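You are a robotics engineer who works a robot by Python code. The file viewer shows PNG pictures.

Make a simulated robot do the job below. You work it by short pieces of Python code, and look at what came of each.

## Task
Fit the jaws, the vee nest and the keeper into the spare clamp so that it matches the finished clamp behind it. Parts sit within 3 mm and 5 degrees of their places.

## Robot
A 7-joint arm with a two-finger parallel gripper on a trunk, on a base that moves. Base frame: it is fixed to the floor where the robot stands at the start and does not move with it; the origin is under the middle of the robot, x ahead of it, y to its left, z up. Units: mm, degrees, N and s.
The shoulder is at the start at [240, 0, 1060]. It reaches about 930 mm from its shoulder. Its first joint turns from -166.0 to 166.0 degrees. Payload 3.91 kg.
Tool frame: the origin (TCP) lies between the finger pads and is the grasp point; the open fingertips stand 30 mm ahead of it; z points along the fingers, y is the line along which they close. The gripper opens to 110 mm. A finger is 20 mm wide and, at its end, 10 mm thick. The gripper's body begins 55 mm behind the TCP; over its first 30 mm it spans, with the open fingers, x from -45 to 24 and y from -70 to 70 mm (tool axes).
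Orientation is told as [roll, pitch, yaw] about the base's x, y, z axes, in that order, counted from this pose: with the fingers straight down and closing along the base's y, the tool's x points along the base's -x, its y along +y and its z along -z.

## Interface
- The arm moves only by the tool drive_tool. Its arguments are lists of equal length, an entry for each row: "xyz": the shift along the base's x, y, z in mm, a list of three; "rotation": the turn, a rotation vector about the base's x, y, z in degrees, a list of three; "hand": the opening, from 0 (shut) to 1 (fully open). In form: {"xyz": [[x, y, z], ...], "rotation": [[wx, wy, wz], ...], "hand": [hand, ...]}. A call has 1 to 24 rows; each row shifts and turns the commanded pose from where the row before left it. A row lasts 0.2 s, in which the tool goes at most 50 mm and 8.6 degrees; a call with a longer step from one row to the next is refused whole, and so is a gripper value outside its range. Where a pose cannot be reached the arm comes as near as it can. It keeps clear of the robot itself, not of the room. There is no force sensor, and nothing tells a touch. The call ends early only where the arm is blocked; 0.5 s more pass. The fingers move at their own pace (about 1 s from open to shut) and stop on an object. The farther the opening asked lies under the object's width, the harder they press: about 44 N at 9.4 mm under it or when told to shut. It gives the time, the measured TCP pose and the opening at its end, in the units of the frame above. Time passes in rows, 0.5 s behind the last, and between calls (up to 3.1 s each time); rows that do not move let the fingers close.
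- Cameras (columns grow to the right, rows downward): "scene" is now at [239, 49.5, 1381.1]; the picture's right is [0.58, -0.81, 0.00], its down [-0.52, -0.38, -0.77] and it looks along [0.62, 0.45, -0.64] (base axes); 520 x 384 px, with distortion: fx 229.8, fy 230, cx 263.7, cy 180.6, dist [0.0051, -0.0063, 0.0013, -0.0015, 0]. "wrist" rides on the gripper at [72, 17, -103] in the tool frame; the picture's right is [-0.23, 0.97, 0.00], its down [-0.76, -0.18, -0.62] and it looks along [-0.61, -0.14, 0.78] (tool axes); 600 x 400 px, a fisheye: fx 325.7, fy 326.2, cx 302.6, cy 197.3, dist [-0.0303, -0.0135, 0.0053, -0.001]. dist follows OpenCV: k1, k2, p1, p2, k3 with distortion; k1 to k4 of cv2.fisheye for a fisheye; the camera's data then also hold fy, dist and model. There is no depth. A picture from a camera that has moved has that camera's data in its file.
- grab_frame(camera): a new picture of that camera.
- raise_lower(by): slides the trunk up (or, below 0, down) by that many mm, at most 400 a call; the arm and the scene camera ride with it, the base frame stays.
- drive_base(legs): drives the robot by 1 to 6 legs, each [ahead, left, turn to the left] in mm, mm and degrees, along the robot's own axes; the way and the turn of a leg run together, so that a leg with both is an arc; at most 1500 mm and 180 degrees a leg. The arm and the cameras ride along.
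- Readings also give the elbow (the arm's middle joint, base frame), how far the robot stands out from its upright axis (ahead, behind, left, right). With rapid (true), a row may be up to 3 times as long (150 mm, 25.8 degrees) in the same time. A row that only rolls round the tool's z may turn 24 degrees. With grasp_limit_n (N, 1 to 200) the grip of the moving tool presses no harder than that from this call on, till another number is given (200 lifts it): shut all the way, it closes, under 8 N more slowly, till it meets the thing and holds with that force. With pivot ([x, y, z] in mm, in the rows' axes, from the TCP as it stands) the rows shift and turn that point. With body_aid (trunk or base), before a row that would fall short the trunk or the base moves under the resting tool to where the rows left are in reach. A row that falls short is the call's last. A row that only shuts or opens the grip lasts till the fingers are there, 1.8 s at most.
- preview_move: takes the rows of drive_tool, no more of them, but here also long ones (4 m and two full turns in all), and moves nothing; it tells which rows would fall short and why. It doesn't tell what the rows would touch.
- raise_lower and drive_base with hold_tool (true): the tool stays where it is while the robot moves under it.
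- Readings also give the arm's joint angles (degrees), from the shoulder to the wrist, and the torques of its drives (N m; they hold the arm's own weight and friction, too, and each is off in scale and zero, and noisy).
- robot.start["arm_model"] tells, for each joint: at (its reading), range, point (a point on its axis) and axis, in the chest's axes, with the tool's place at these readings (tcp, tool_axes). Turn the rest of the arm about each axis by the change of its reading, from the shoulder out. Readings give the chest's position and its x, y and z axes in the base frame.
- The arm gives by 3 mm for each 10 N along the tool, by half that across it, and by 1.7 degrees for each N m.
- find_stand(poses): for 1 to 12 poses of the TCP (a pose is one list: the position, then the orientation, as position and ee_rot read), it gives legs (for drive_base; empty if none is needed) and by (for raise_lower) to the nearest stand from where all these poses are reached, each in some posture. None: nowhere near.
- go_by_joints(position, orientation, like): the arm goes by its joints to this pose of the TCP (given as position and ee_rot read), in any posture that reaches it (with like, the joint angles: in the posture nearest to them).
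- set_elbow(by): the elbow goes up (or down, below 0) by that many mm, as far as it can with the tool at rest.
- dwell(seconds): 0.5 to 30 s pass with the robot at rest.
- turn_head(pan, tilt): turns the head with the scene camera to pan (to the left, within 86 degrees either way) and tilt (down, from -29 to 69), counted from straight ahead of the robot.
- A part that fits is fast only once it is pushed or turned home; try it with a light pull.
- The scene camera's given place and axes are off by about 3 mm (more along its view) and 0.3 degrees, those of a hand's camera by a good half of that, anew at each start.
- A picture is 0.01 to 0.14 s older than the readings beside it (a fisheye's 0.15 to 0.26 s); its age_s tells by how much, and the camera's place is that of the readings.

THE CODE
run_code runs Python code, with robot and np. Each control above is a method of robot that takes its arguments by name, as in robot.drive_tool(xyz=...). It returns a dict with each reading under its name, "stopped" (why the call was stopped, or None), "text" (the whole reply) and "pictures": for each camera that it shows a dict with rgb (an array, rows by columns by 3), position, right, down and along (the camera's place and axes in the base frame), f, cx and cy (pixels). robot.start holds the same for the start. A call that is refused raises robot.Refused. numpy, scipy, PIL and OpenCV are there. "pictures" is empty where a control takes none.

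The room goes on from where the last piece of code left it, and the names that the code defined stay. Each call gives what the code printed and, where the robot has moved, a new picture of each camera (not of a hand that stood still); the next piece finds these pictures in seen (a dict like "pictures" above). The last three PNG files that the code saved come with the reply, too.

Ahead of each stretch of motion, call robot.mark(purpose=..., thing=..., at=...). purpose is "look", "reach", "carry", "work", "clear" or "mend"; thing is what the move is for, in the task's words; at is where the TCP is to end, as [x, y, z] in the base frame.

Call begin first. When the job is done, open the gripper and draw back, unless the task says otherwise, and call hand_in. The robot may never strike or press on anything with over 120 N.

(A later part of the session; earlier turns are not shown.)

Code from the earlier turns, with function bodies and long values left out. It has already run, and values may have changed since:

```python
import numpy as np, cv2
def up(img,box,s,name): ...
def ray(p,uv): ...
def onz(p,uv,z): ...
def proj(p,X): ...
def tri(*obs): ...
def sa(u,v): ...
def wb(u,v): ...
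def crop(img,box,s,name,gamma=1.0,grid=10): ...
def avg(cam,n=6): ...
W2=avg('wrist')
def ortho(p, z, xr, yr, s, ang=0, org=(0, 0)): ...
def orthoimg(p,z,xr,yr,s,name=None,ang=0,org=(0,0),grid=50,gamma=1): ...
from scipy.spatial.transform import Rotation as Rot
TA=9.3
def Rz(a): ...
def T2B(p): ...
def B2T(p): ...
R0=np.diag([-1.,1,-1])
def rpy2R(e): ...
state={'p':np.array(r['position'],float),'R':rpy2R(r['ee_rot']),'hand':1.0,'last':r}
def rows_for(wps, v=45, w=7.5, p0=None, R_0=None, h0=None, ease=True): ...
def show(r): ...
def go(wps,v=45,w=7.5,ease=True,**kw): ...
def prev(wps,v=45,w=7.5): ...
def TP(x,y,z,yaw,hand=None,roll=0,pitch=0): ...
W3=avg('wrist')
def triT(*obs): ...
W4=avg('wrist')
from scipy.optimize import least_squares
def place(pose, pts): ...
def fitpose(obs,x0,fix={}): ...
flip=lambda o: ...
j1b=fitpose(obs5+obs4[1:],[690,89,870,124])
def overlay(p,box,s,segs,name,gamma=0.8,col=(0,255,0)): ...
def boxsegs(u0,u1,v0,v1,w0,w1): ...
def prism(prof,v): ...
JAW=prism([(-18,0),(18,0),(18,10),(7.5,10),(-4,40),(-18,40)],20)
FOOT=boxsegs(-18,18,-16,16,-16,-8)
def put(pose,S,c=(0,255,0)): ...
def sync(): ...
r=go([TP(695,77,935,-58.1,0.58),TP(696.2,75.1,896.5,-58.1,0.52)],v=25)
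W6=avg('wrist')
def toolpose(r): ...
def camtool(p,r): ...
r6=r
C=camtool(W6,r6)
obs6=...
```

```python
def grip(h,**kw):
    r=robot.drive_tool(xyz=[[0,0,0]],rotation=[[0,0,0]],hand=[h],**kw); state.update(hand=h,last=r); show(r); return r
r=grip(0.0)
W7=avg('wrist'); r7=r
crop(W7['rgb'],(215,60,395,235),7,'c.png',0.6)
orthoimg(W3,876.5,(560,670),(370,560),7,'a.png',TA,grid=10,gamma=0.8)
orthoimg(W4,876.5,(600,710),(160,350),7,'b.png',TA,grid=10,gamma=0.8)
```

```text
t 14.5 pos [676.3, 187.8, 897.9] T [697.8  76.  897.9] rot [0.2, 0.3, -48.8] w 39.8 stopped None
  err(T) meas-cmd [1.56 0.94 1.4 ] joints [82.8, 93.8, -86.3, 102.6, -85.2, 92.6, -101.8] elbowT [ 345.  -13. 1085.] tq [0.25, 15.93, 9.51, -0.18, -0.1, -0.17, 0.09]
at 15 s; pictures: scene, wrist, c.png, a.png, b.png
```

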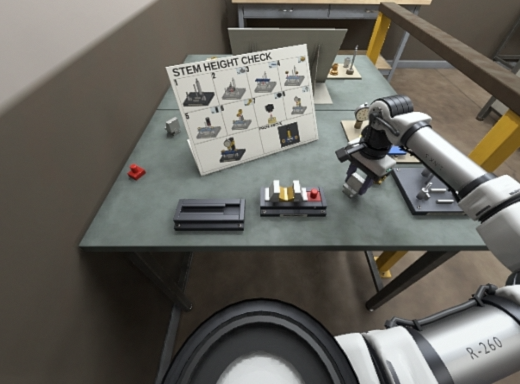

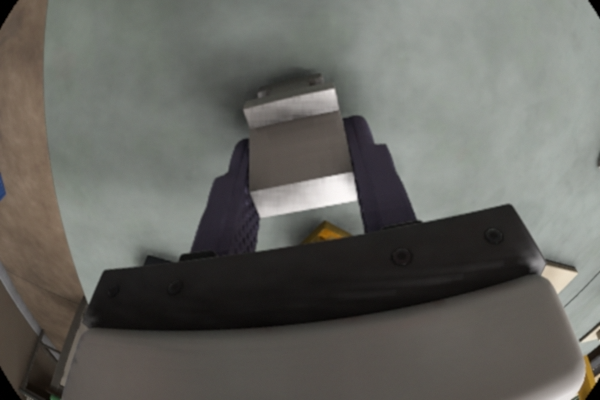

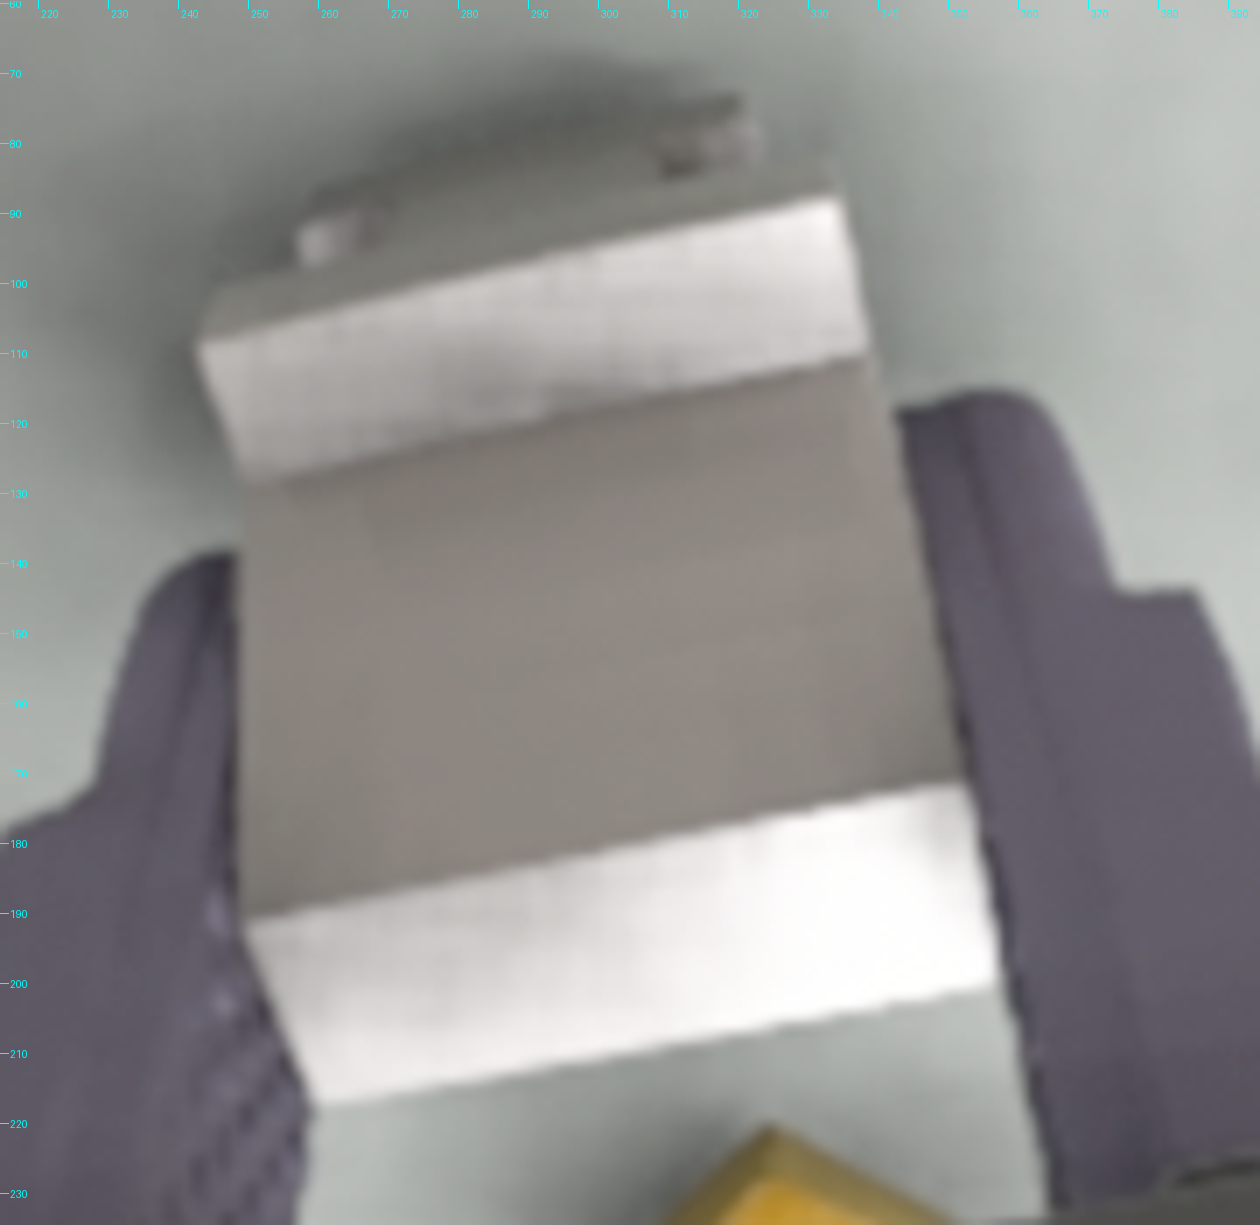

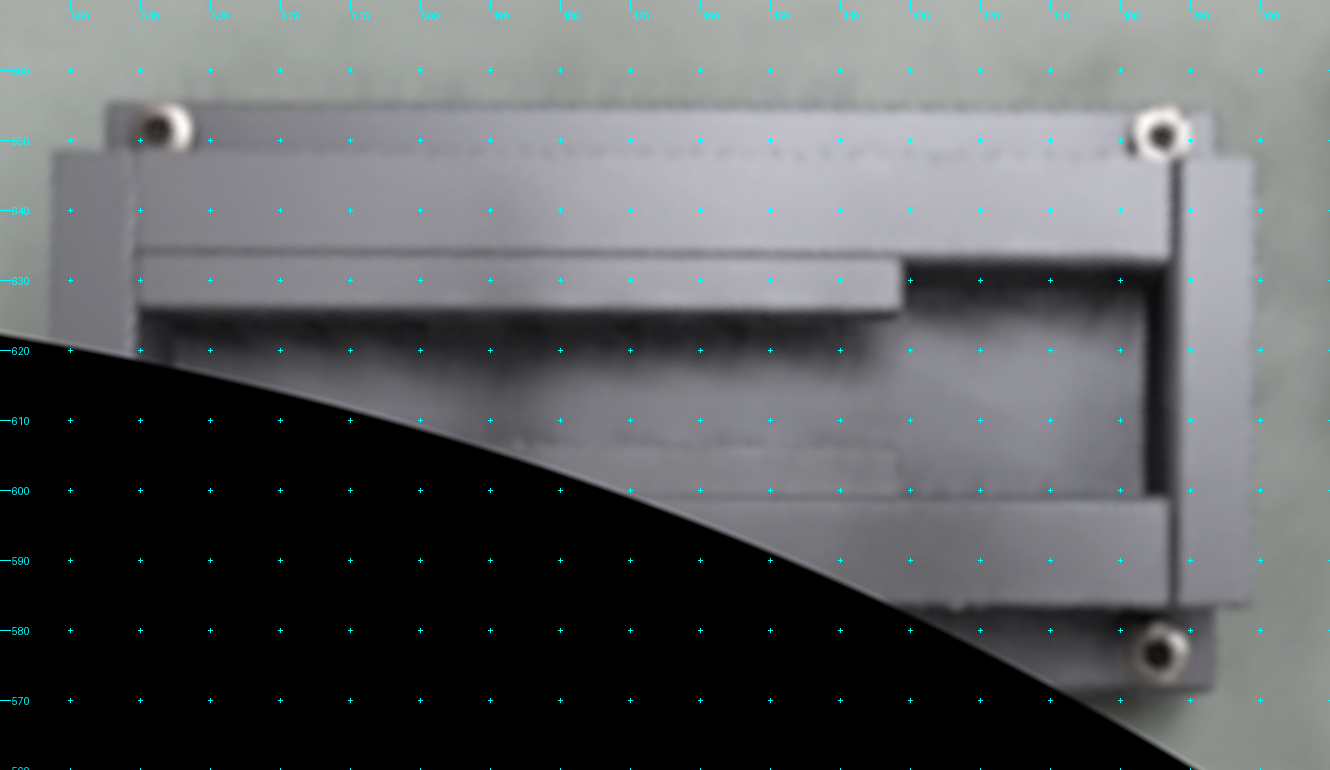

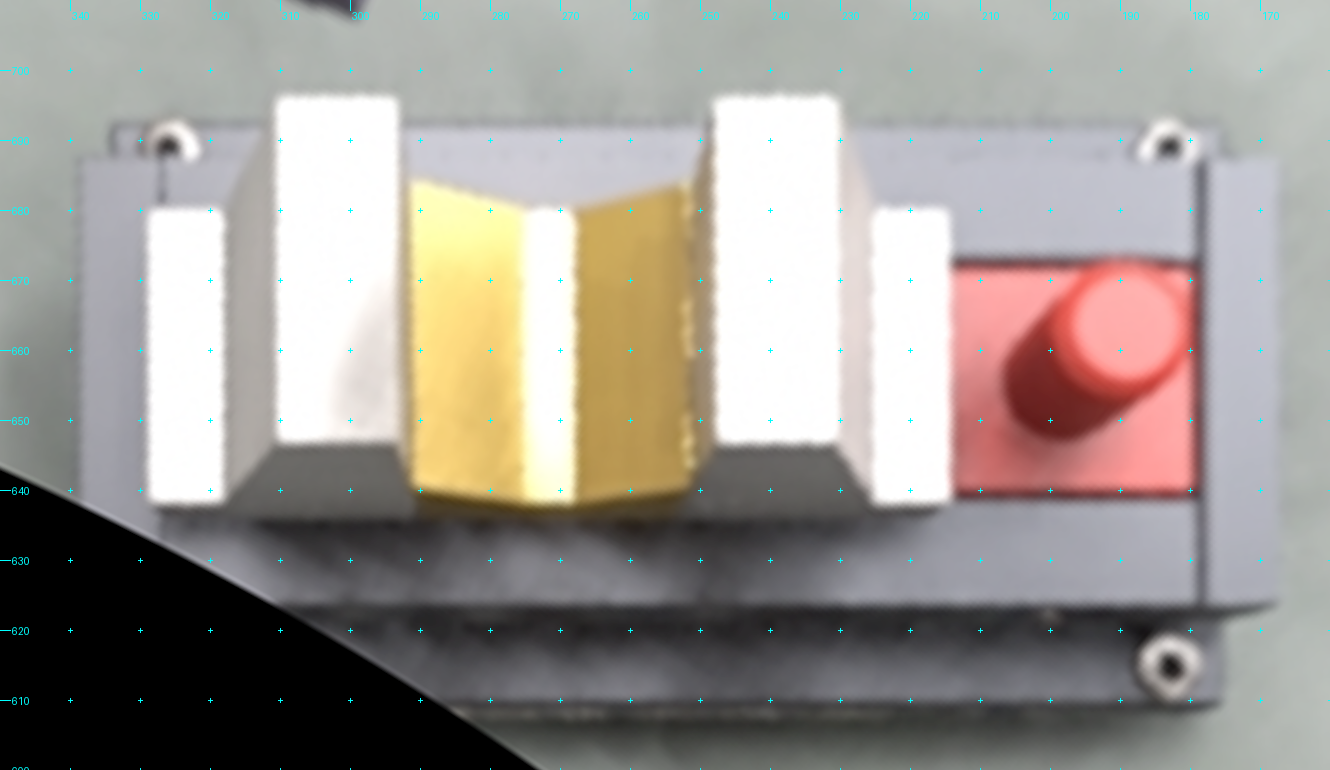

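```python
robot.mark(purpose="carry",thing="first jaw",at=T2B([616,403,911]).tolist())
wps=[TP(696,77,935,-58.1),TP(682,130,980,-66),TP(655,230,987,-76),TP(625,350,985,-86),TP(615,401,962,-90.3),TP(615,402,941,-90.3)]
prev(wps,v=40)
r=go(wps,v=40)
r8=r;W8=avg('wrist',8);S8=avg('scene')
crop(W8['rgb'],(150,0,450,260),5,'a.png',0.6)
```

```text
12 every row is in reach
t 17.4 pos [543.4, 494.8, 940.8] T [616.2 400.5 940.8] rot [0.2, 0.2, -81.2] w 39.8 stopped None
  err(T) meas-cmd [ 1.22 -1.52 -0.2 ] joints [57.5, 106.1, -81.9, 130.7, -72.7, 85.3, -15.8] elbowT [ 481.   65. 1163.] tq [0.73, 11.57, 8.66, -2.64, 0.01, -0.22, 0.02]
at 17 s; pictures: scene, wrist, a.png
```

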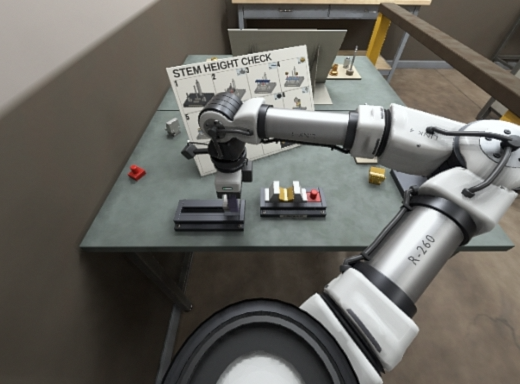

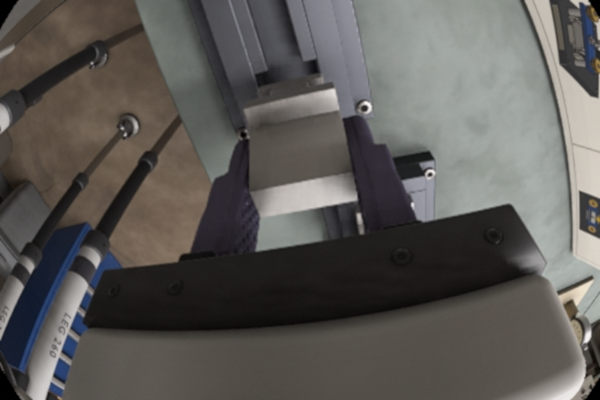

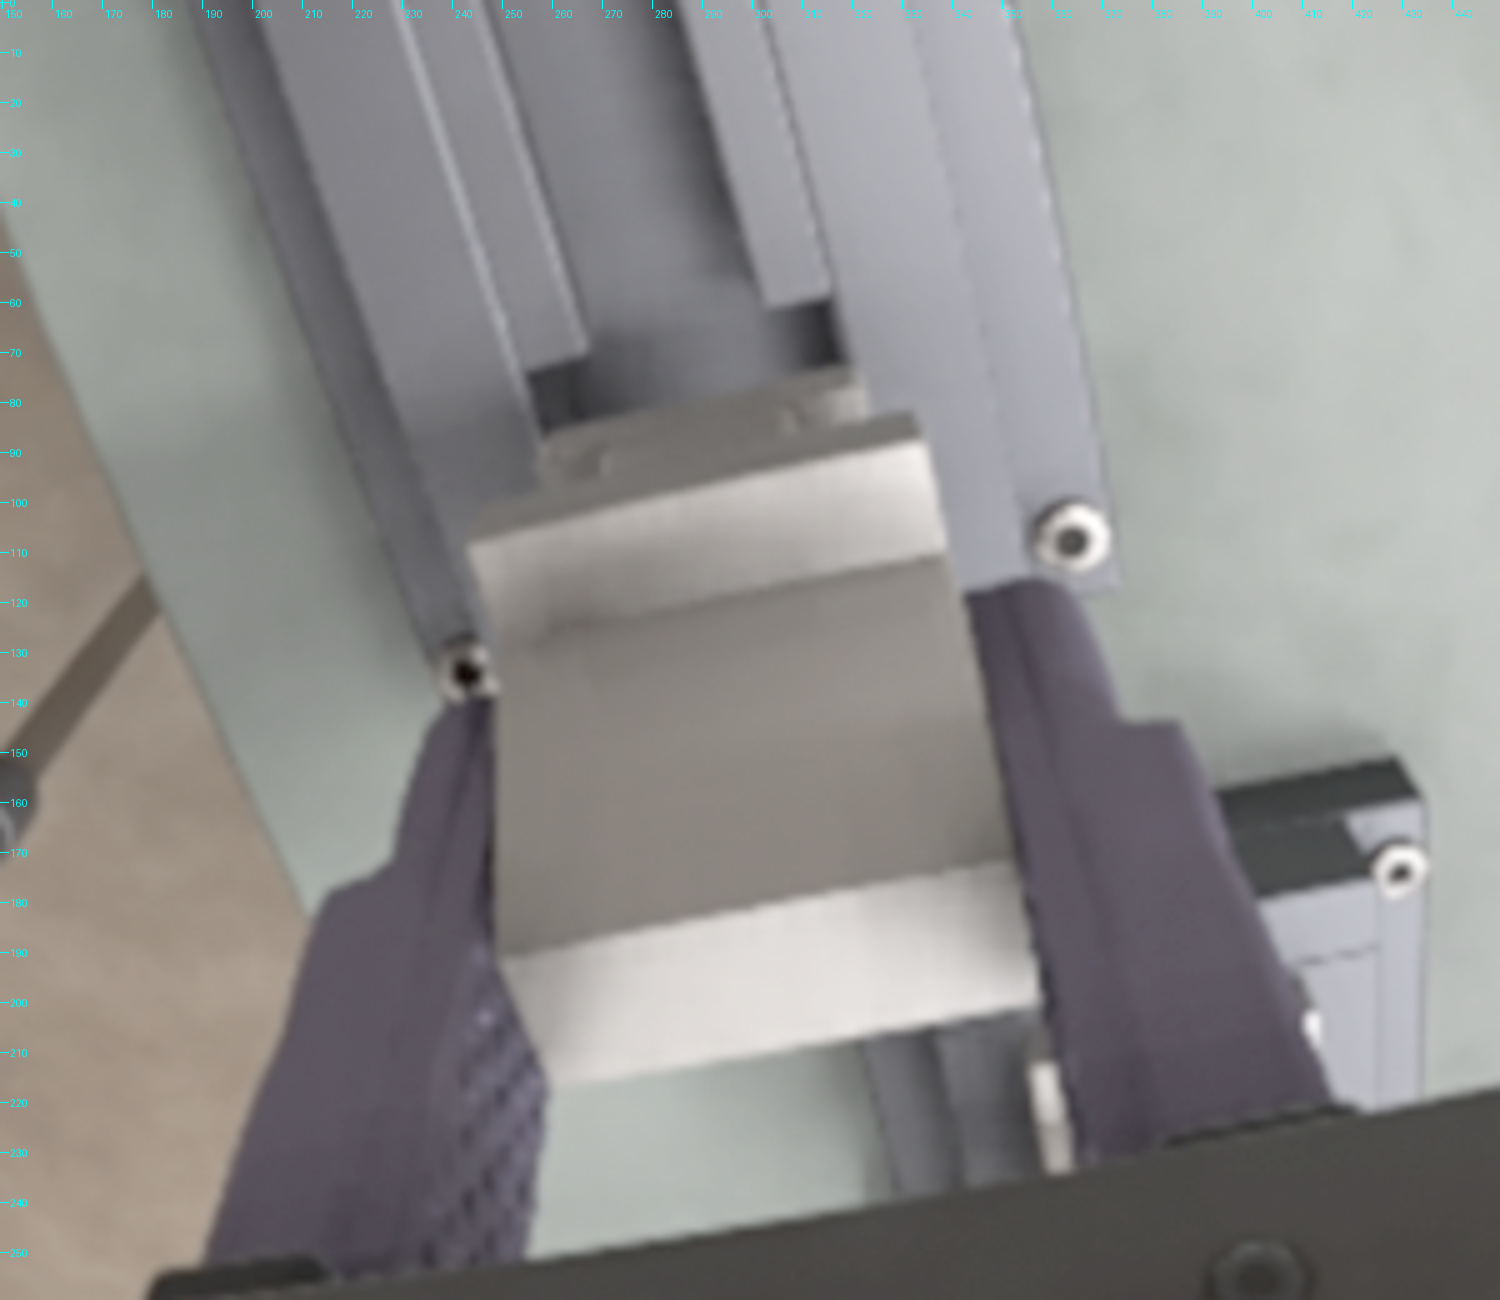

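```python
crop(W8['rgb'],(235,45,345,125),13,'a.png',0.7,5)
crop(W8['rgb'],(215,0,325,80),13,'b.png',0.7,5)
crop(W8['rgb'],(230,90,380,225),9,'c.png',0.7,5)
```

```text
at 17 s; pictures: a.png, b.png, c.png
```

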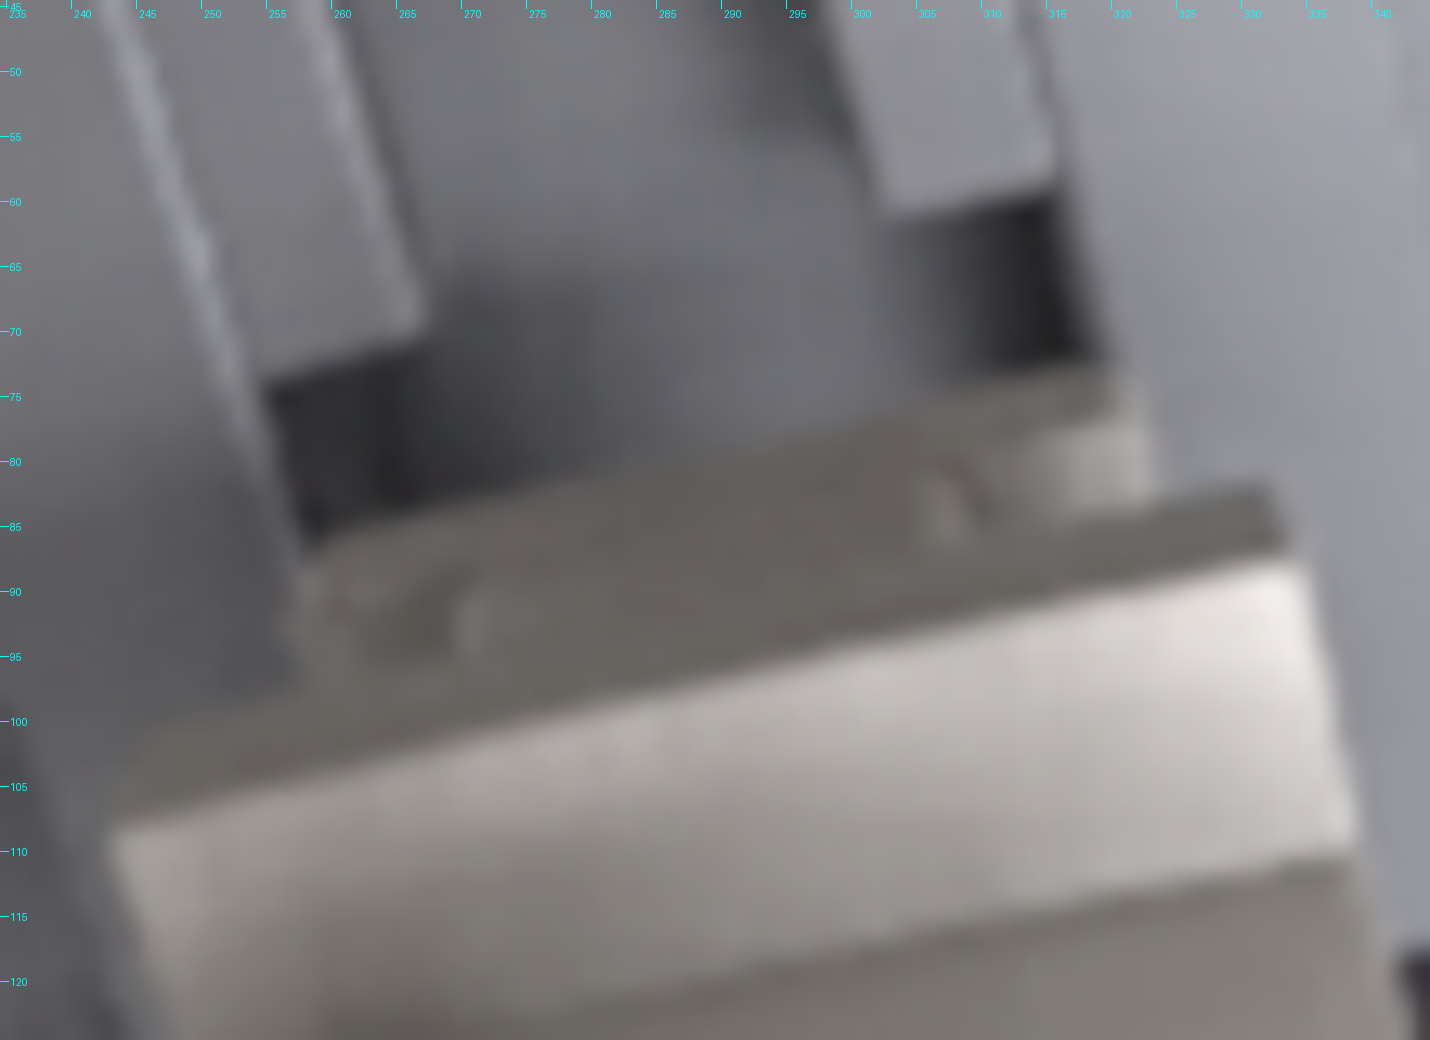

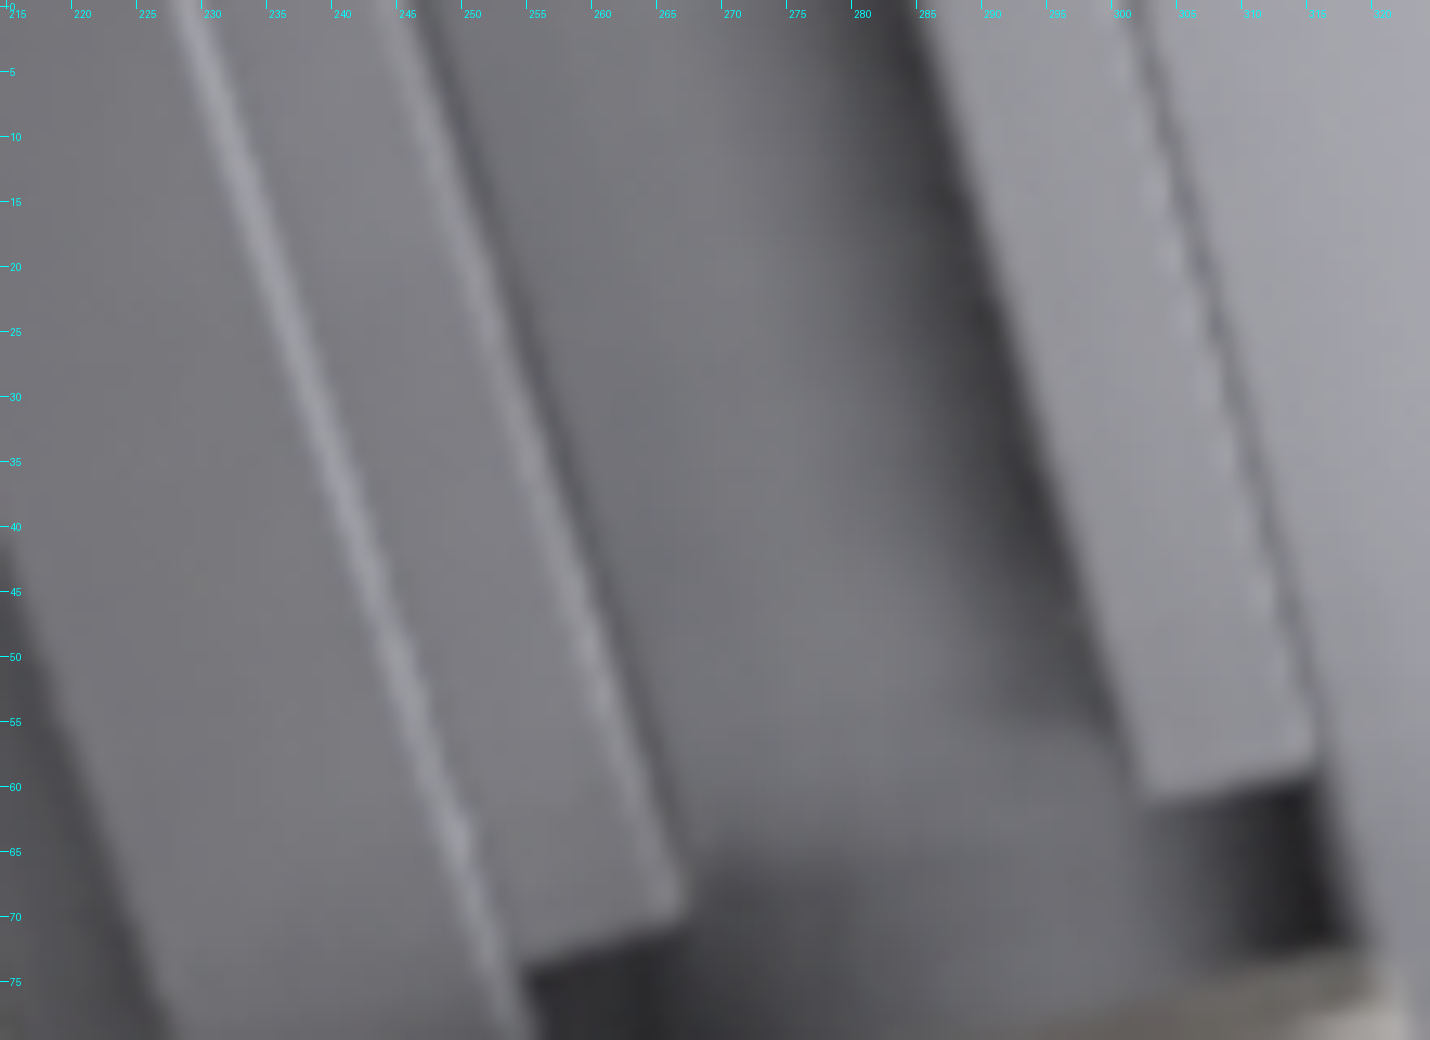

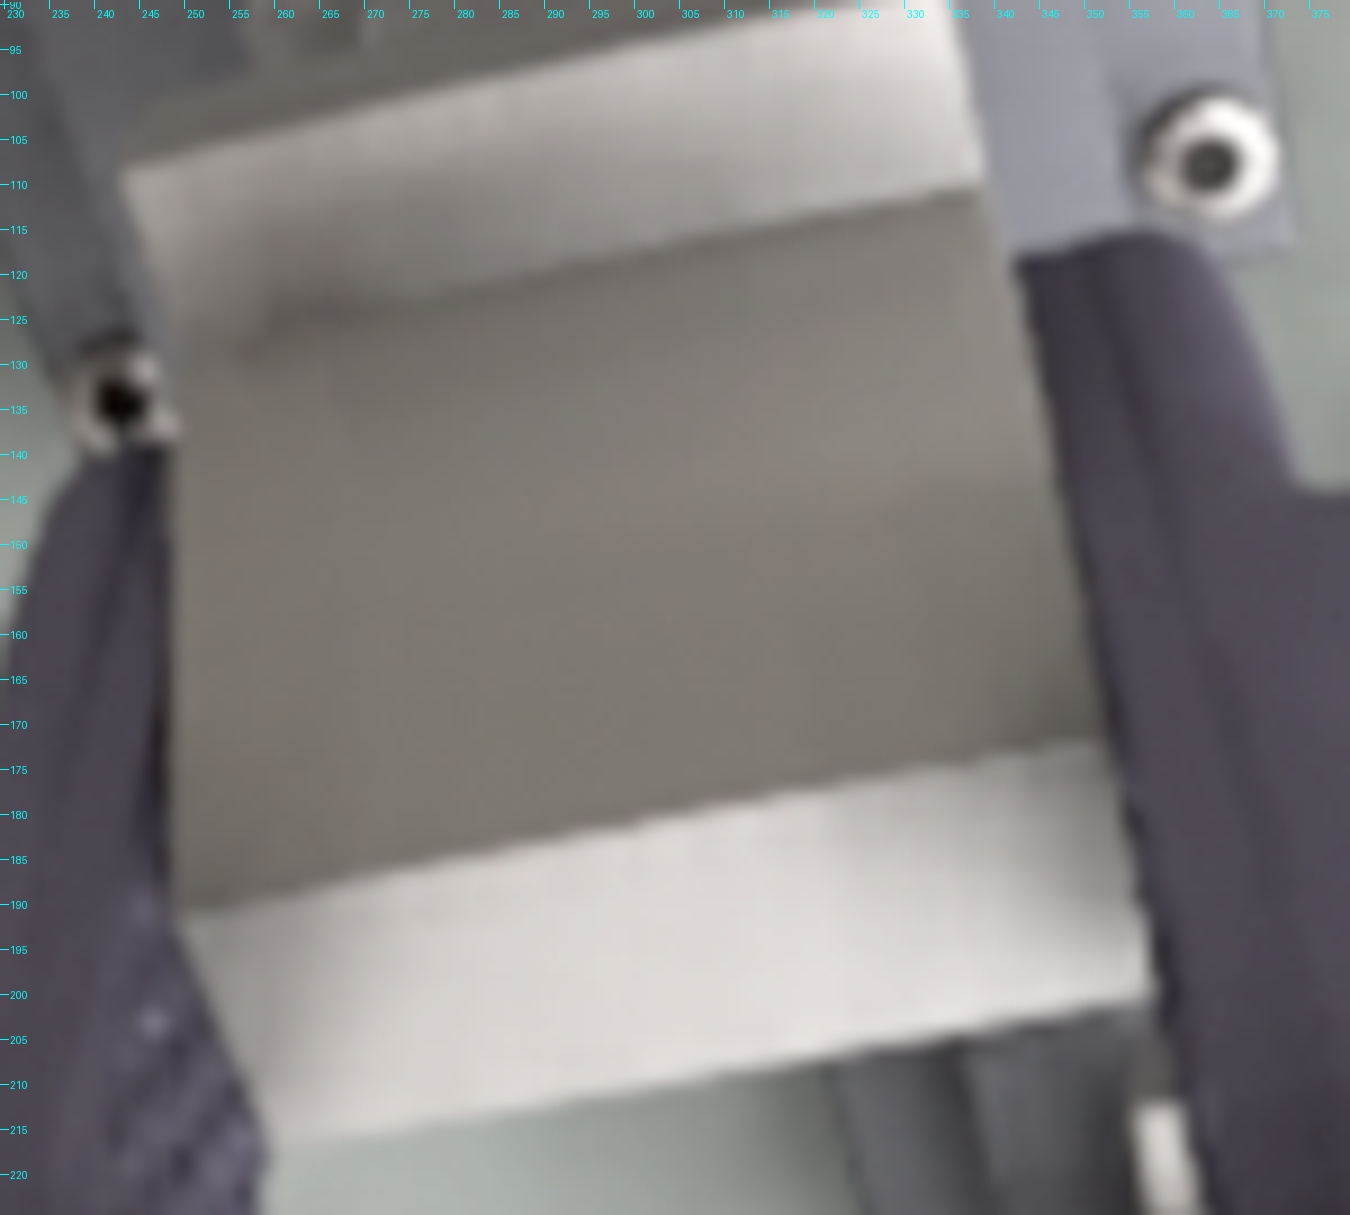

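```python
def perturb(p,d):
    q=dict(p); Rm=Rot.from_rotvec(np.radians(d[3:6])).as_matrix()
    q['position']=p['position']+np.array(d[:3])
    for k in('right','down','along'): q[k]=Rm@p[k]
    return q
def linedist(p,A,B,uv):
    # pixel distance of uv from the image of line AB
    n=np.cross(A-p['position'],B-p['position']); n/=np.linalg.norm(n)
    return np.arcsin(ray(p,uv)@n)*p['f']
views={'2':W2,'3':W3,'4':W4,'8':W8}
def model(m):
    a,b,c,L,s1,s2,sv,sw,rw=m
    return dict(lno=(a,b,0),lni=(a,c,0),lfi=(a,-c,0),lfo=(a,-b,0),wn=(-a,b,0),wf=(-a,-b,0),efi=(L,-c,0),efo=(L,-b,0),eni=(L,c,0),eno=(L,b,0),
      snR=(s1,sv,sw),sfR=(s1,-sv,sw),snL=(s2,sv,sw),sfL=(s2,-sv,sw))
PO=[('8','S','lno',(254.6,74.0)),('8','S','lni',(267.5,70.4)),('8','S','lfi',(302.2,61.7)),('8','S','lfo',(316.2,58.9)),('8','S','snR',(243,134)),('8','S','sfR',(363.8,108)),
('8','F','sfL',(429.6,174)),
('3','S','snR',(222.1,15.6)),('3','S','sfR',(269.2,106.3)),('3','S','sfL',(456.9,43.1)),('3','S','lfi',(303.5,55.0)),('3','S','lfo',(308,65.2)),('3','S','lni',(293.3,29.8)),('3','S','wn',(235.3,44.5)),('3','S','wf',(256.8,86.4)),('3','S','efi',(451,9.5)),('3','S','efo',(455,20)),
('3','F','snL',(179.6,98.2)),('3','F','snR',(72.3,166.8)),('3','F','sfL',(227.7,173.9)),
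('4','F','snR',(211.6,92)),('4','F','sfR',(274.3,162.3)),('4','F','sfL',(436,68.6)),('4','F','wn',(229.3,119.3)),('4','F','wf',(257.5,150.2)),
('2','S','snR',(262.2,117.5)),('2','S','snL',(382.2,93.2)),('2','S','lfi',(302,148.6)),('2','S','efi',(386.3,132.7)),('2','S','eni',(385,119.5)),('2','S','wf',(275,158.8)),('2','F','snL',(228.5,154.2)),('2','F','snR',(140.7,176.7))]
LO=[('8','S','lfi','efi',[(285.3,0),(292.3,25),(298.5,47)]),('8','S','lni','eni',[(246.3,0),(257,35)])]
m0=np.array([19.3,17,9.8,128.8,-21.5,131,39.5,-14,32])
keys=list(views)
def unpack(x): return x[:9],{'S':np.r_[x[9:13]],'F':np.r_[x[13:15],x[11],x[15]]},{k:perturb(views[k],x[16+6*i:22+6*i]) for i,k in enumerate(keys)}
def res(x):
    m,ps,vs=unpack(x); M=model(m); out=[]
    for v,o,n,uv in PO: out.append((proj(vs[v],place(ps[o],M[n]))[0]-uv)/0.35)
    for v,o,n1,n2,uv in LO: out.append(linedist(vs[v],place(ps[o],M[n1])[0],place(ps[o],M[n2])[0],uv)/0.35)
    out.append((x[16:].reshape(-1,6)/[1,1,1,.2,.2,.2]).ravel()); out.append((m-m0)/3)
    return np.concatenate(out)
s=least_squares(res,np.r_[m0,616,412,876.5,90,656,198,90,np.zeros(24)])
m,ps,vs=unpack(s.x); print(m.round(2),ps); print(s.x[16:].reshape(-1,6).round(2)); print((s.fun[:2*len(PO)+5]*.35).round(1))
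obs8=[(vs['8'],(18,20,10),(242.8,108.4)),(vs['8'],(18,-20,10),(334.7,87.3)),(vs['8'],(7.5,-20,10),(338.8,110)),
(vs['8'],(-4,20,40),(249,191.2)),(vs['8'],(-4,-20,40),(352.6,171.5)),(vs['8'],(-18,20,40),(259.7,217.6)),(vs['8'],(-18,-20,40),(357.8,200))]
j8=fitpose(obs8,[616,412,905,90])
for uv,w in [((258.5,86.3),-15),((319.8,72.3),-15),((256.5,91.5),-8),((322.3,76.8),-8),((332.2,81.3),2),((246,101),2)]:
    P=B2T(onz(vs['8'],uv,j8[2]+w)); print(w,((P-j8[:3])@Rz(j8[3])).round(2))
```

```text
[ 19.06  16.88   9.44 127.3  -21.35 130.33  39.11 -13.99  32.  ] {'S': array([614.74783305, 411.09992448, 876.83923543,  89.86687627]), 'F': array([655.2983388 , 198.88054654, 876.83923543,  89.82457153])}
[[-0.42  1.1   0.12  0.15  0.04 -0.06]
 [-0.31 -2.   -1.19  0.05  0.14  0.3 ]
 [-0.21  0.23 -0.62  0.03 -0.   -0.06]
 [ 0.94  0.66  1.69 -0.18 -0.24 -0.04]]
[-0.1 -0.3  0.2 -0.2 -0.1  0.1 -0.3 -0.1  0.1  0.3  0.6 -0.1 -0.2  0.3
  0.1 -0.1  0.2 -0.   0.1  0.2  0.3  0.3  0.1 -0.3 -0.9  0.6 -0.4 -0.3
  0.  -0.4  0.7  0.3 -0.6 -0.4  0.4 -0.1  0.3  0.3 -0.1 -0.1  0.4  0.1
 -0.3 -0.  -0.1 -0.1 -0.1 -0.5  0.1  0.5  0.1 -0.5 -0.2  0.1  0.5 -0.2
 -0.   0.1 -0.2  0.1  0.1  0.4  0.1 -0.  -0.4  0.  -0.2 -0.   0.3 -0.
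 -0. ]
pose [616.82 409.1  908.77  89.33] rms 0.28 [-0.5  0.1  0.   0.4  0.4  0.1 -0.2 -0.1  0.3 -0.4  0.2  0.  -0.3 -0. ]
-15 [ 18.33  15.58 -15.  ]
-15 [ 18.34 -15.16 -15.  ]
-8 [18.14 15.79 -8.  ]
-8 [ 18.03 -15.88  -8.  ]
2 [ 18.27 -19.7    2.  ]
2 [18.17 19.5   2.  ]
at 17 s; pictures: none, as the robot has not moved
```

```python
JO=[('4','A',(-18,20,40),(369.5,40.2)),('3','A',(-18,20,40),(131.8,171.8)),('4','A',(-4,20,40),(391,28.5)),('3','A',(-4,20,40),(144,165.5)),
('4','A',(-4,-20,40),(422,86)),('4','A',(-18,-20,40),(403.2,96.7)),('4','A',(7.5,20,10),(394.2,13.2)),('3','A',(7.5,20,10),(169.7,137.6)),
('4','A',(18,20,10),(406.7,6.4)),('3','A',(18,20,10),(180.2,132.5)),('4','A',(18,-20,10),(433.8,56.4)),('3','A',(18,-20,10),(206.8,173)),('4','A',(7.5,-20,10),(422.5,63)),
('4','B',(-18,-20,40),(312.3,74.7)),('3','B',(-18,-20,40),(102,188.9)),('4','B',(-4,-20,40),(292.5,87.3)),('3','B',(-4,-20,40),(92.7,194.3)),
('4','B',(-18,20,40),(349.8,126.5)),('3','B',(-18,20,40),(131.3,224)),('4','B',(-4,20,40),(330.6,138.5)),('3','B',(-4,20,40),(121,228.5)),
('4','B',(7.5,-20,10),(278.7,82.2)),('4','B',(18,-20,10),(266.3,91)),('4','B',(18,20,10),(301,133.7)),('4','B',(7.5,20,10),(312.3,126.5))]
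def res2(x):
    out=[res(x[:-4])]; m,ps,vs=unpack(x[:-4]); uA,uB,wJ,vJ=x[-4:]
    for v,o,pt,uv in JO:
        q=np.array(pt,float)
        q=q+[uA,vJ,wJ] if o=='A' else q*[-1,-1,1]+[uB,vJ,wJ]
        out.append((proj(vs[v],place(ps['F'],q))[0]-uv)/0.35)
    return np.concatenate(out)
s2=least_squares(res2,np.r_[s.x,110,37,0,0])
m,ps,vs=unpack(s2.x[:-4]); print(m.round(2),ps,s2.x[-4:].round(2)); print(s2.x[16:-4].reshape(-1,6).round(2)); print((s2.fun[-2*len(JO):]*.35).round(1))
obs8=[(vs['8'],a,b) for _,a,b in obs8]
j8=fitpose(obs8,[616,412,905,90]); print('jaw - window',(j8-ps['S']).round(2))
```

```text
[ 19.16  16.96   9.49 127.9  -21.42 130.93  39.3  -14.01  32.  ] {'S': array([615.09941861, 411.16670854, 875.74374647,  89.86412011]), 'F': array([655.93964723, 197.97507224, 875.74374647,  89.91100528])} [ 1.104e+02  3.702e+01 -4.600e-01 -1.100e-01]
[[-0.78  1.32  0.6   0.15  0.06 -0.05]
 [-0.31 -1.78 -1.26  0.06  0.1   0.3 ]
 [-0.2  -0.49 -0.83  0.07 -0.08 -0.02]
 [ 1.29  0.95  1.48 -0.13 -0.25 -0.06]]
[ 0.1  0.  -0.5  0.3 -0.  -0.1  0.2 -0.3  0.3 -0.2 -0.5 -0.  -0.5 -0.2
  0.1  0.5  0.5 -0.4  0.1  0.1  0.5  0.4  0.6  0.2 -0.8  0.5  0.4 -0.3
 -0.2 -0.2 -0.3  0.3 -0.4 -0.1 -0.2  0.3 -0.  -0.1 -0.4 -0.4  0.2 -0.4
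  0.2  0.2 -0.   0.1 -0.3  0.1  0.7 -0.3]
pose [617.24 409.43 908.51  89.31] rms 0.28 [-0.5  0.1  0.   0.4  0.4  0.1 -0.2 -0.1  0.3 -0.5  0.2  0.  -0.2 -0. ]
jaw - window [ 2.15 -1.73 32.77 -0.55]
at 17 s; pictures: none, as the robot has not moved
```

```python
from scipy.ndimage import map_coordinates, gaussian_filter
CM=model(m); a_,b_,c_,L_=m[:4]
def gray(p): return p['rgb'].astype(float).mean(2)
def edgept(p,G,A,B,sign,rng=3.0):
    q=proj(p,np.linspace(A,B,9)); t=q[-1]-q[0]; t/=np.linalg.norm(t); n=np.array([t[1],-t[0]])
    if (abs(n[0])>abs(n[1]) and n[0]<0) or (abs(n[0])<=abs(n[1]) and n[1]<0): n=-n   # right or down
    o=np.arange(-rng-1,rng+1.01,0.1)
    pr=np.mean([map_coordinates(G,[y+o*n[1],x+o*n[0]],order=3,mode='nearest') for x,y in q],0)
    g=np.gradient(gaussian_filter(pr,4))*sign*10; g[abs(o)>rng]=-99; i=np.argmax(g)
    return q[4]+o[i]*n,g[i]
def blob(G,uv,rad=4):
    c=np.array(uv,float); Gs=gaussian_filter(G,1.2)
    x,y=np.round(c).astype(int); sub=Gs[y-rad:y+rad+1,x-rad:x+rad+1]; iy,ix=np.unravel_index(sub.argmin(),sub.shape); c=np.array([x-rad+ix,y-rad+iy],float)
    for _ in range(4):
        yy,xx=np.mgrid[-3.6:3.61:.3,-3.6:3.61:.3]; V=map_coordinates(G,[c[1]+yy,c[0]+xx],order=1); M=xx**2+yy**2<3.6**2
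        w=np.clip((V[M].min()+0.5*(np.percentile(V[M],85)-V[M].min()))-V,0,None)*M
        c=c+[(w*xx).sum()/w.sum(),(w*yy).sum()/w.sum()]
    return c
def clamp_edges(umax=60,ends=True):
    E=[]
    for u in np.arange(a_+3,umax-5,8):
        E+=[((u,-c_,0),(u+6,-c_,0),+1),((u,c_,0),(u+6,c_,0),-1)]
    if ends: E+=[((a_,c_+1.5,0),(a_,b_-1.5,0),-1),((a_,-c_-3,0),(a_,-b_+1,0),-1)]
    return E
def fitclamp(p,x0,E=None,screws=('snR','sfR'),name='a.png',extra=[],box=(215,0,385,150),fix={},it=3):
    G=gray(p); x=np.array(x0,float); E=clamp_edges() if E is None else E
    def full(x):
        x=np.array(x,float)
        for k,v in fix.items(): x[k]=v
        return x
    for k in range(it):
        L=[];Pn=[]
        for A,B,sg in E:
            A_,B_=place(x,A)[0],place(x,B)[0]
            if proj(p,[A_,B_])[:,1].min()<1: continue
            uv,g=edgept(p,G,A_,B_,sg,[4,2,1.5][min(k,2)]); L.append((A,B,uv,g))
        for n in screws: Pn.append((CM[n],blob(G,proj(p,place(x,CM[n]))[0],[4,2,2][min(k,2)])))
        def f(x):
            x=full(x)
            return np.concatenate([linedist(p,place(x,A)[0],place(x,B)[0],uv) for A,B,uv,g in L]+[proj(p,place(x,P))[0]-uv for P,uv in Pn])
        s=least_squares(f,x,loss='soft_l1',f_scale=0.5); x=full(s.x)
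    print('clamp',x.round(2),'res',s.fun.round(1))
    if name:
        S=[((-a_,b_,0),(L_,b_,0)),((-a_,-b_,0),(L_,-b_,0)),((a_,c_,0),(L_,c_,0)),((a_,-c_,0),(L_,-c_,0)),((a_,c_,0),(a_,b_,0)),((a_,-c_,0),(a_,-b_,0)),((-a_,b_,0),(-a_,-b_,0)),((L_,b_,0),(L_,-b_,0))]
        for n in screws:
            P=np.array(CM[n]); S+=[(P-[2,0,0],P+[2,0,0]),(P-[0,2,0],P+[0,2,0])]
        overlay(p,box,8,put(x,S,(255,255,0))+extra,name,0.7)
    return x
def camframe(p): return p['position'],np.stack([p['right'],p['down'],p['along']],1)
def carry(pose,p_from,p_to):
    # pose of a held part seen from p_from -> pose at p_to
    o1,R1=camframe(p_from);o2,R2=camframe(p_to); D=R2@np.linalg.inv(R1)
    c=o2+D@(T2B(pose[:3])-o1); u=B2T(D@T2B(Rz(pose[3])@[1,0,0]))
    return np.r_[B2T(c),np.degrees(np.arctan2(u[1],u[0]))]
j8r=fitpose([(W8,a,b) for _,a,b in obs8],[616,412,905,90])
c8=fitclamp(W8,[614,410.5,874.5,90],name=None); print('rel',(j8r-c8).round(2))
def nudge(d,dyaw=0,n=2,hand=None,**kw):
    d=T2B(d); h=state['hand'] if hand is None else hand
    r=robot.drive_tool(xyz=[(d/n).tolist()]*n,rotation=[[0,0,dyaw/n]]*n,hand=[h]*n,**kw)
    state.update(p=state['p']+d,R=Rot.from_euler('z',dyaw,degrees=True)*state['R'],hand=h,last=r); show(r)
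    if r['stopped']: print(r['text'])
    return r
r=nudge([-2.1,1.75,-14.5],0.5,3)
W9=avg('wrist',8); j9=carry(j8r,W8,W9)
c9=fitclamp(W9,c8,extra=put(j9,FOOT,(255,0,0))); print('rel',(j9-c9).round(2))
```

```text
pose [615.44 409.05 906.96  89.55] rms 0.29 [-0.4  0.2  0.1  0.4  0.5  0.1 -0.3 -0.2  0.2 -0.5  0.2  0.  -0.2  0. ]
clamp [612.97 411.09 874.49  89.79] res [ 0.7 -0.1  0.4 -0.1  0.2 -0.2  0.1 -0.3 -0.2 -0.1 -0.  -0.   0.5  0.1]
rel [ 2.47 -2.05 32.46 -0.24]
t 18.3 pos [540.7, 496.3, 928.8] T [613.8 402.4 928.8] rot [0.2, 0.2, -80.7] w 39.8 stopped None
  err(T) meas-cmd [ 0.9  -1.35  2.3 ] joints [56.9, 105.3, -83.8, 131.6, -74.6, 84.2, -15.3] elbowT [ 487.   65. 1158.] tq [0.14, 11.78, 8.43, -1.51, 0.1, -0.2, 0.09]
clamp [612.92 411.26 872.8   89.91] res [ 0.6 -0.3  0.5 -0.3  0.5 -0.4  0.4 -0.4 -0.5 -0.  -0.  -1.2  2.5  0.4
 -0.5]
rel [-0.03  0.07 19.71  0.16]
at 18 s; pictures: scene, wrist, a.png
```

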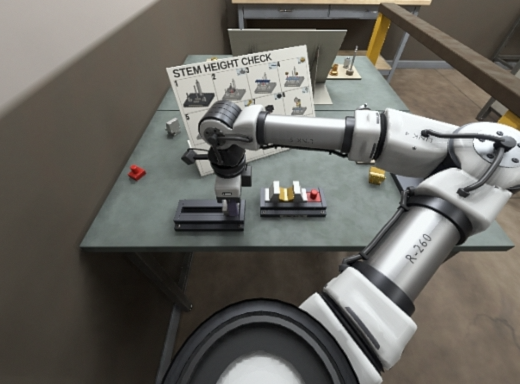

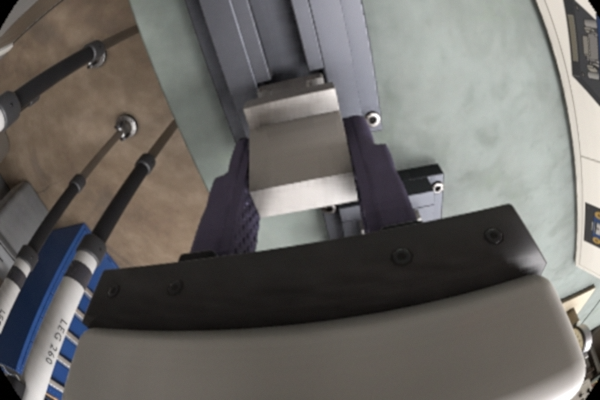

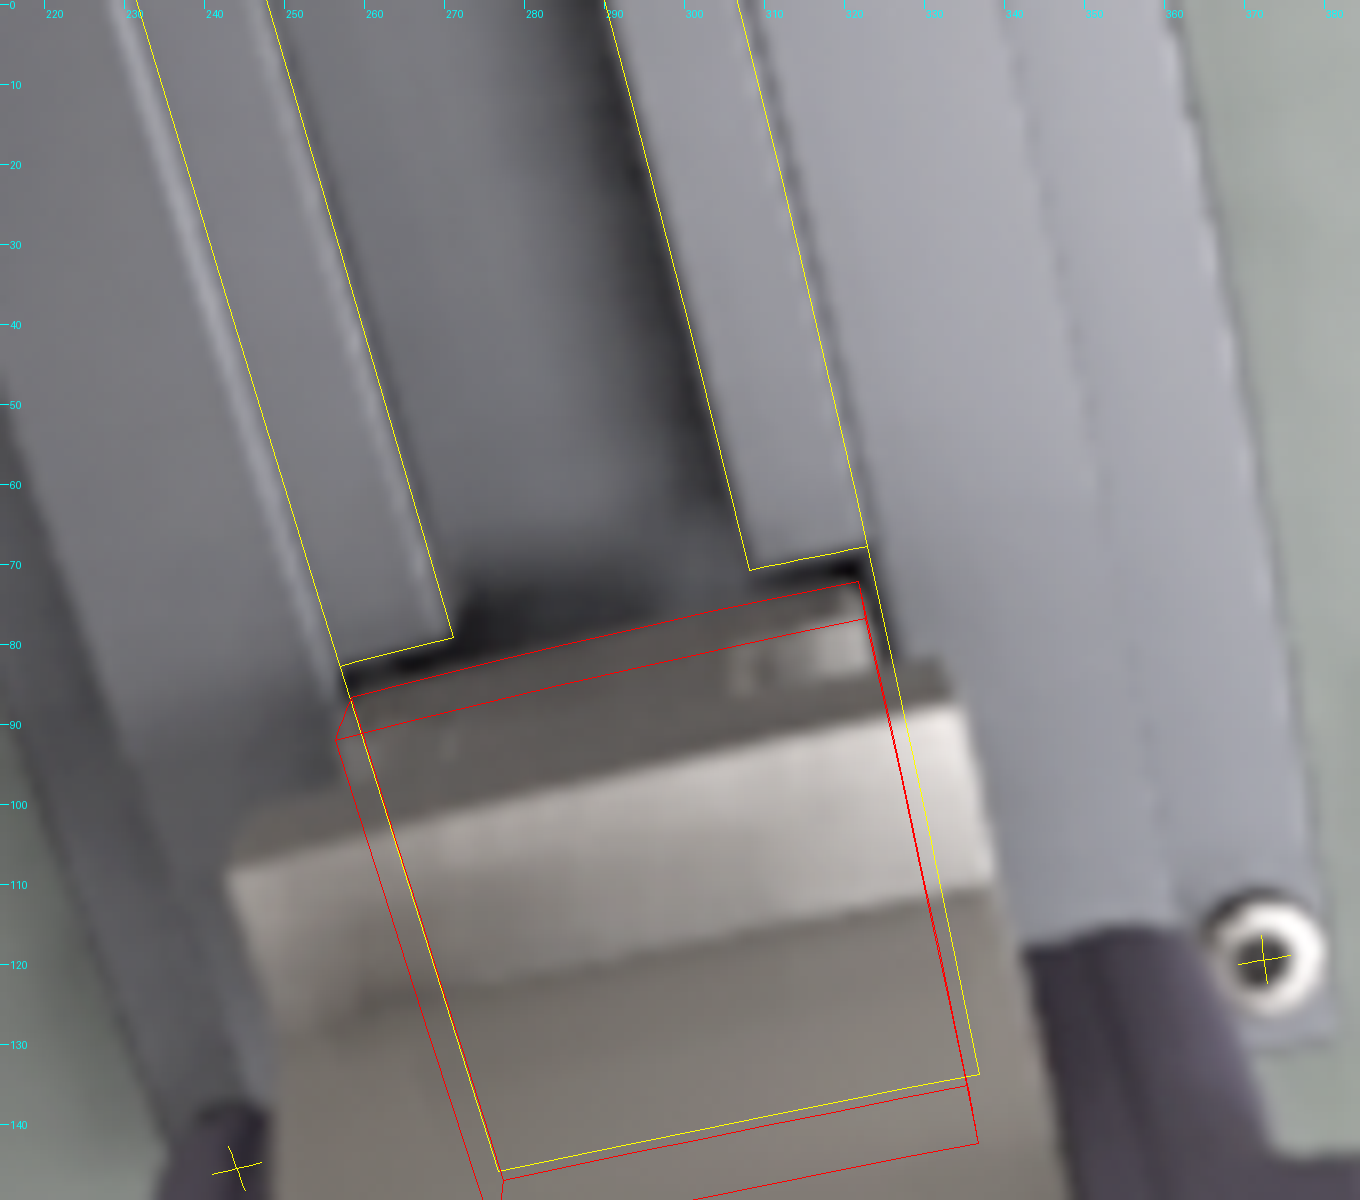

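```python
c9=fitclamp(W9,c8,screws=('sfR',),name=None); print('rel',(j9-c9).round(2))
c9=fitclamp(W9,c8,screws=('sfR',),name=None,fix={2:874.5}); print('rel',(j9-c9).round(2))
r=nudge([0,0,-17],0,4)
W10=avg('wrist',8); j10=carry(j8r,W8,W10)
c10=fitclamp(W10,c9,E=clamp_edges(ends=False)[2:],screws=('sfR',),extra=put(j10,JAW,(255,0,0)),fix={2:874.5}); print('rel',(j10-c10).round(2))
```

```text
clamp [612.92 411.71 874.24  89.71] res [ 0.5 -0.   0.3 -0.   0.3 -0.1  0.2 -0.2 -0.3 -0.2 -0.   0.7  0.1]
rel [-0.02 -0.38 18.27  0.36]
clamp [612.96 411.8  874.5   89.71] res [ 0.5 -0.   0.3 -0.   0.3 -0.1  0.2 -0.2 -0.3 -0.2 -0.   0.8  0.2]
rel [-0.07 -0.47 18.01  0.36]
t 19.4 pos [540.9, 497.1, 912.2] T [614.1 403.2 912.2] rot [0.3, 0.1, -80.7] w 39.8 stopped None
  err(T) meas-cmd [ 1.22 -0.6   2.7 ] joints [56.6, 104.5, -86.1, 132.1, -77.0, 82.9, -14.8] elbowT [ 489.   66. 1154.] tq [0.04, 11.4, 7.37, -0.6, 0.43, -0.13, 0.15]
clamp [614.11 411.36 874.5   89.78] res [ 0.4 -0.   0.4 -0.2  0.4 -0.3 -0.4  0.1 -0. ]
rel [-0.3   0.59  2.2   0.34]
at 19 s; pictures: scene, wrist, a.png
```

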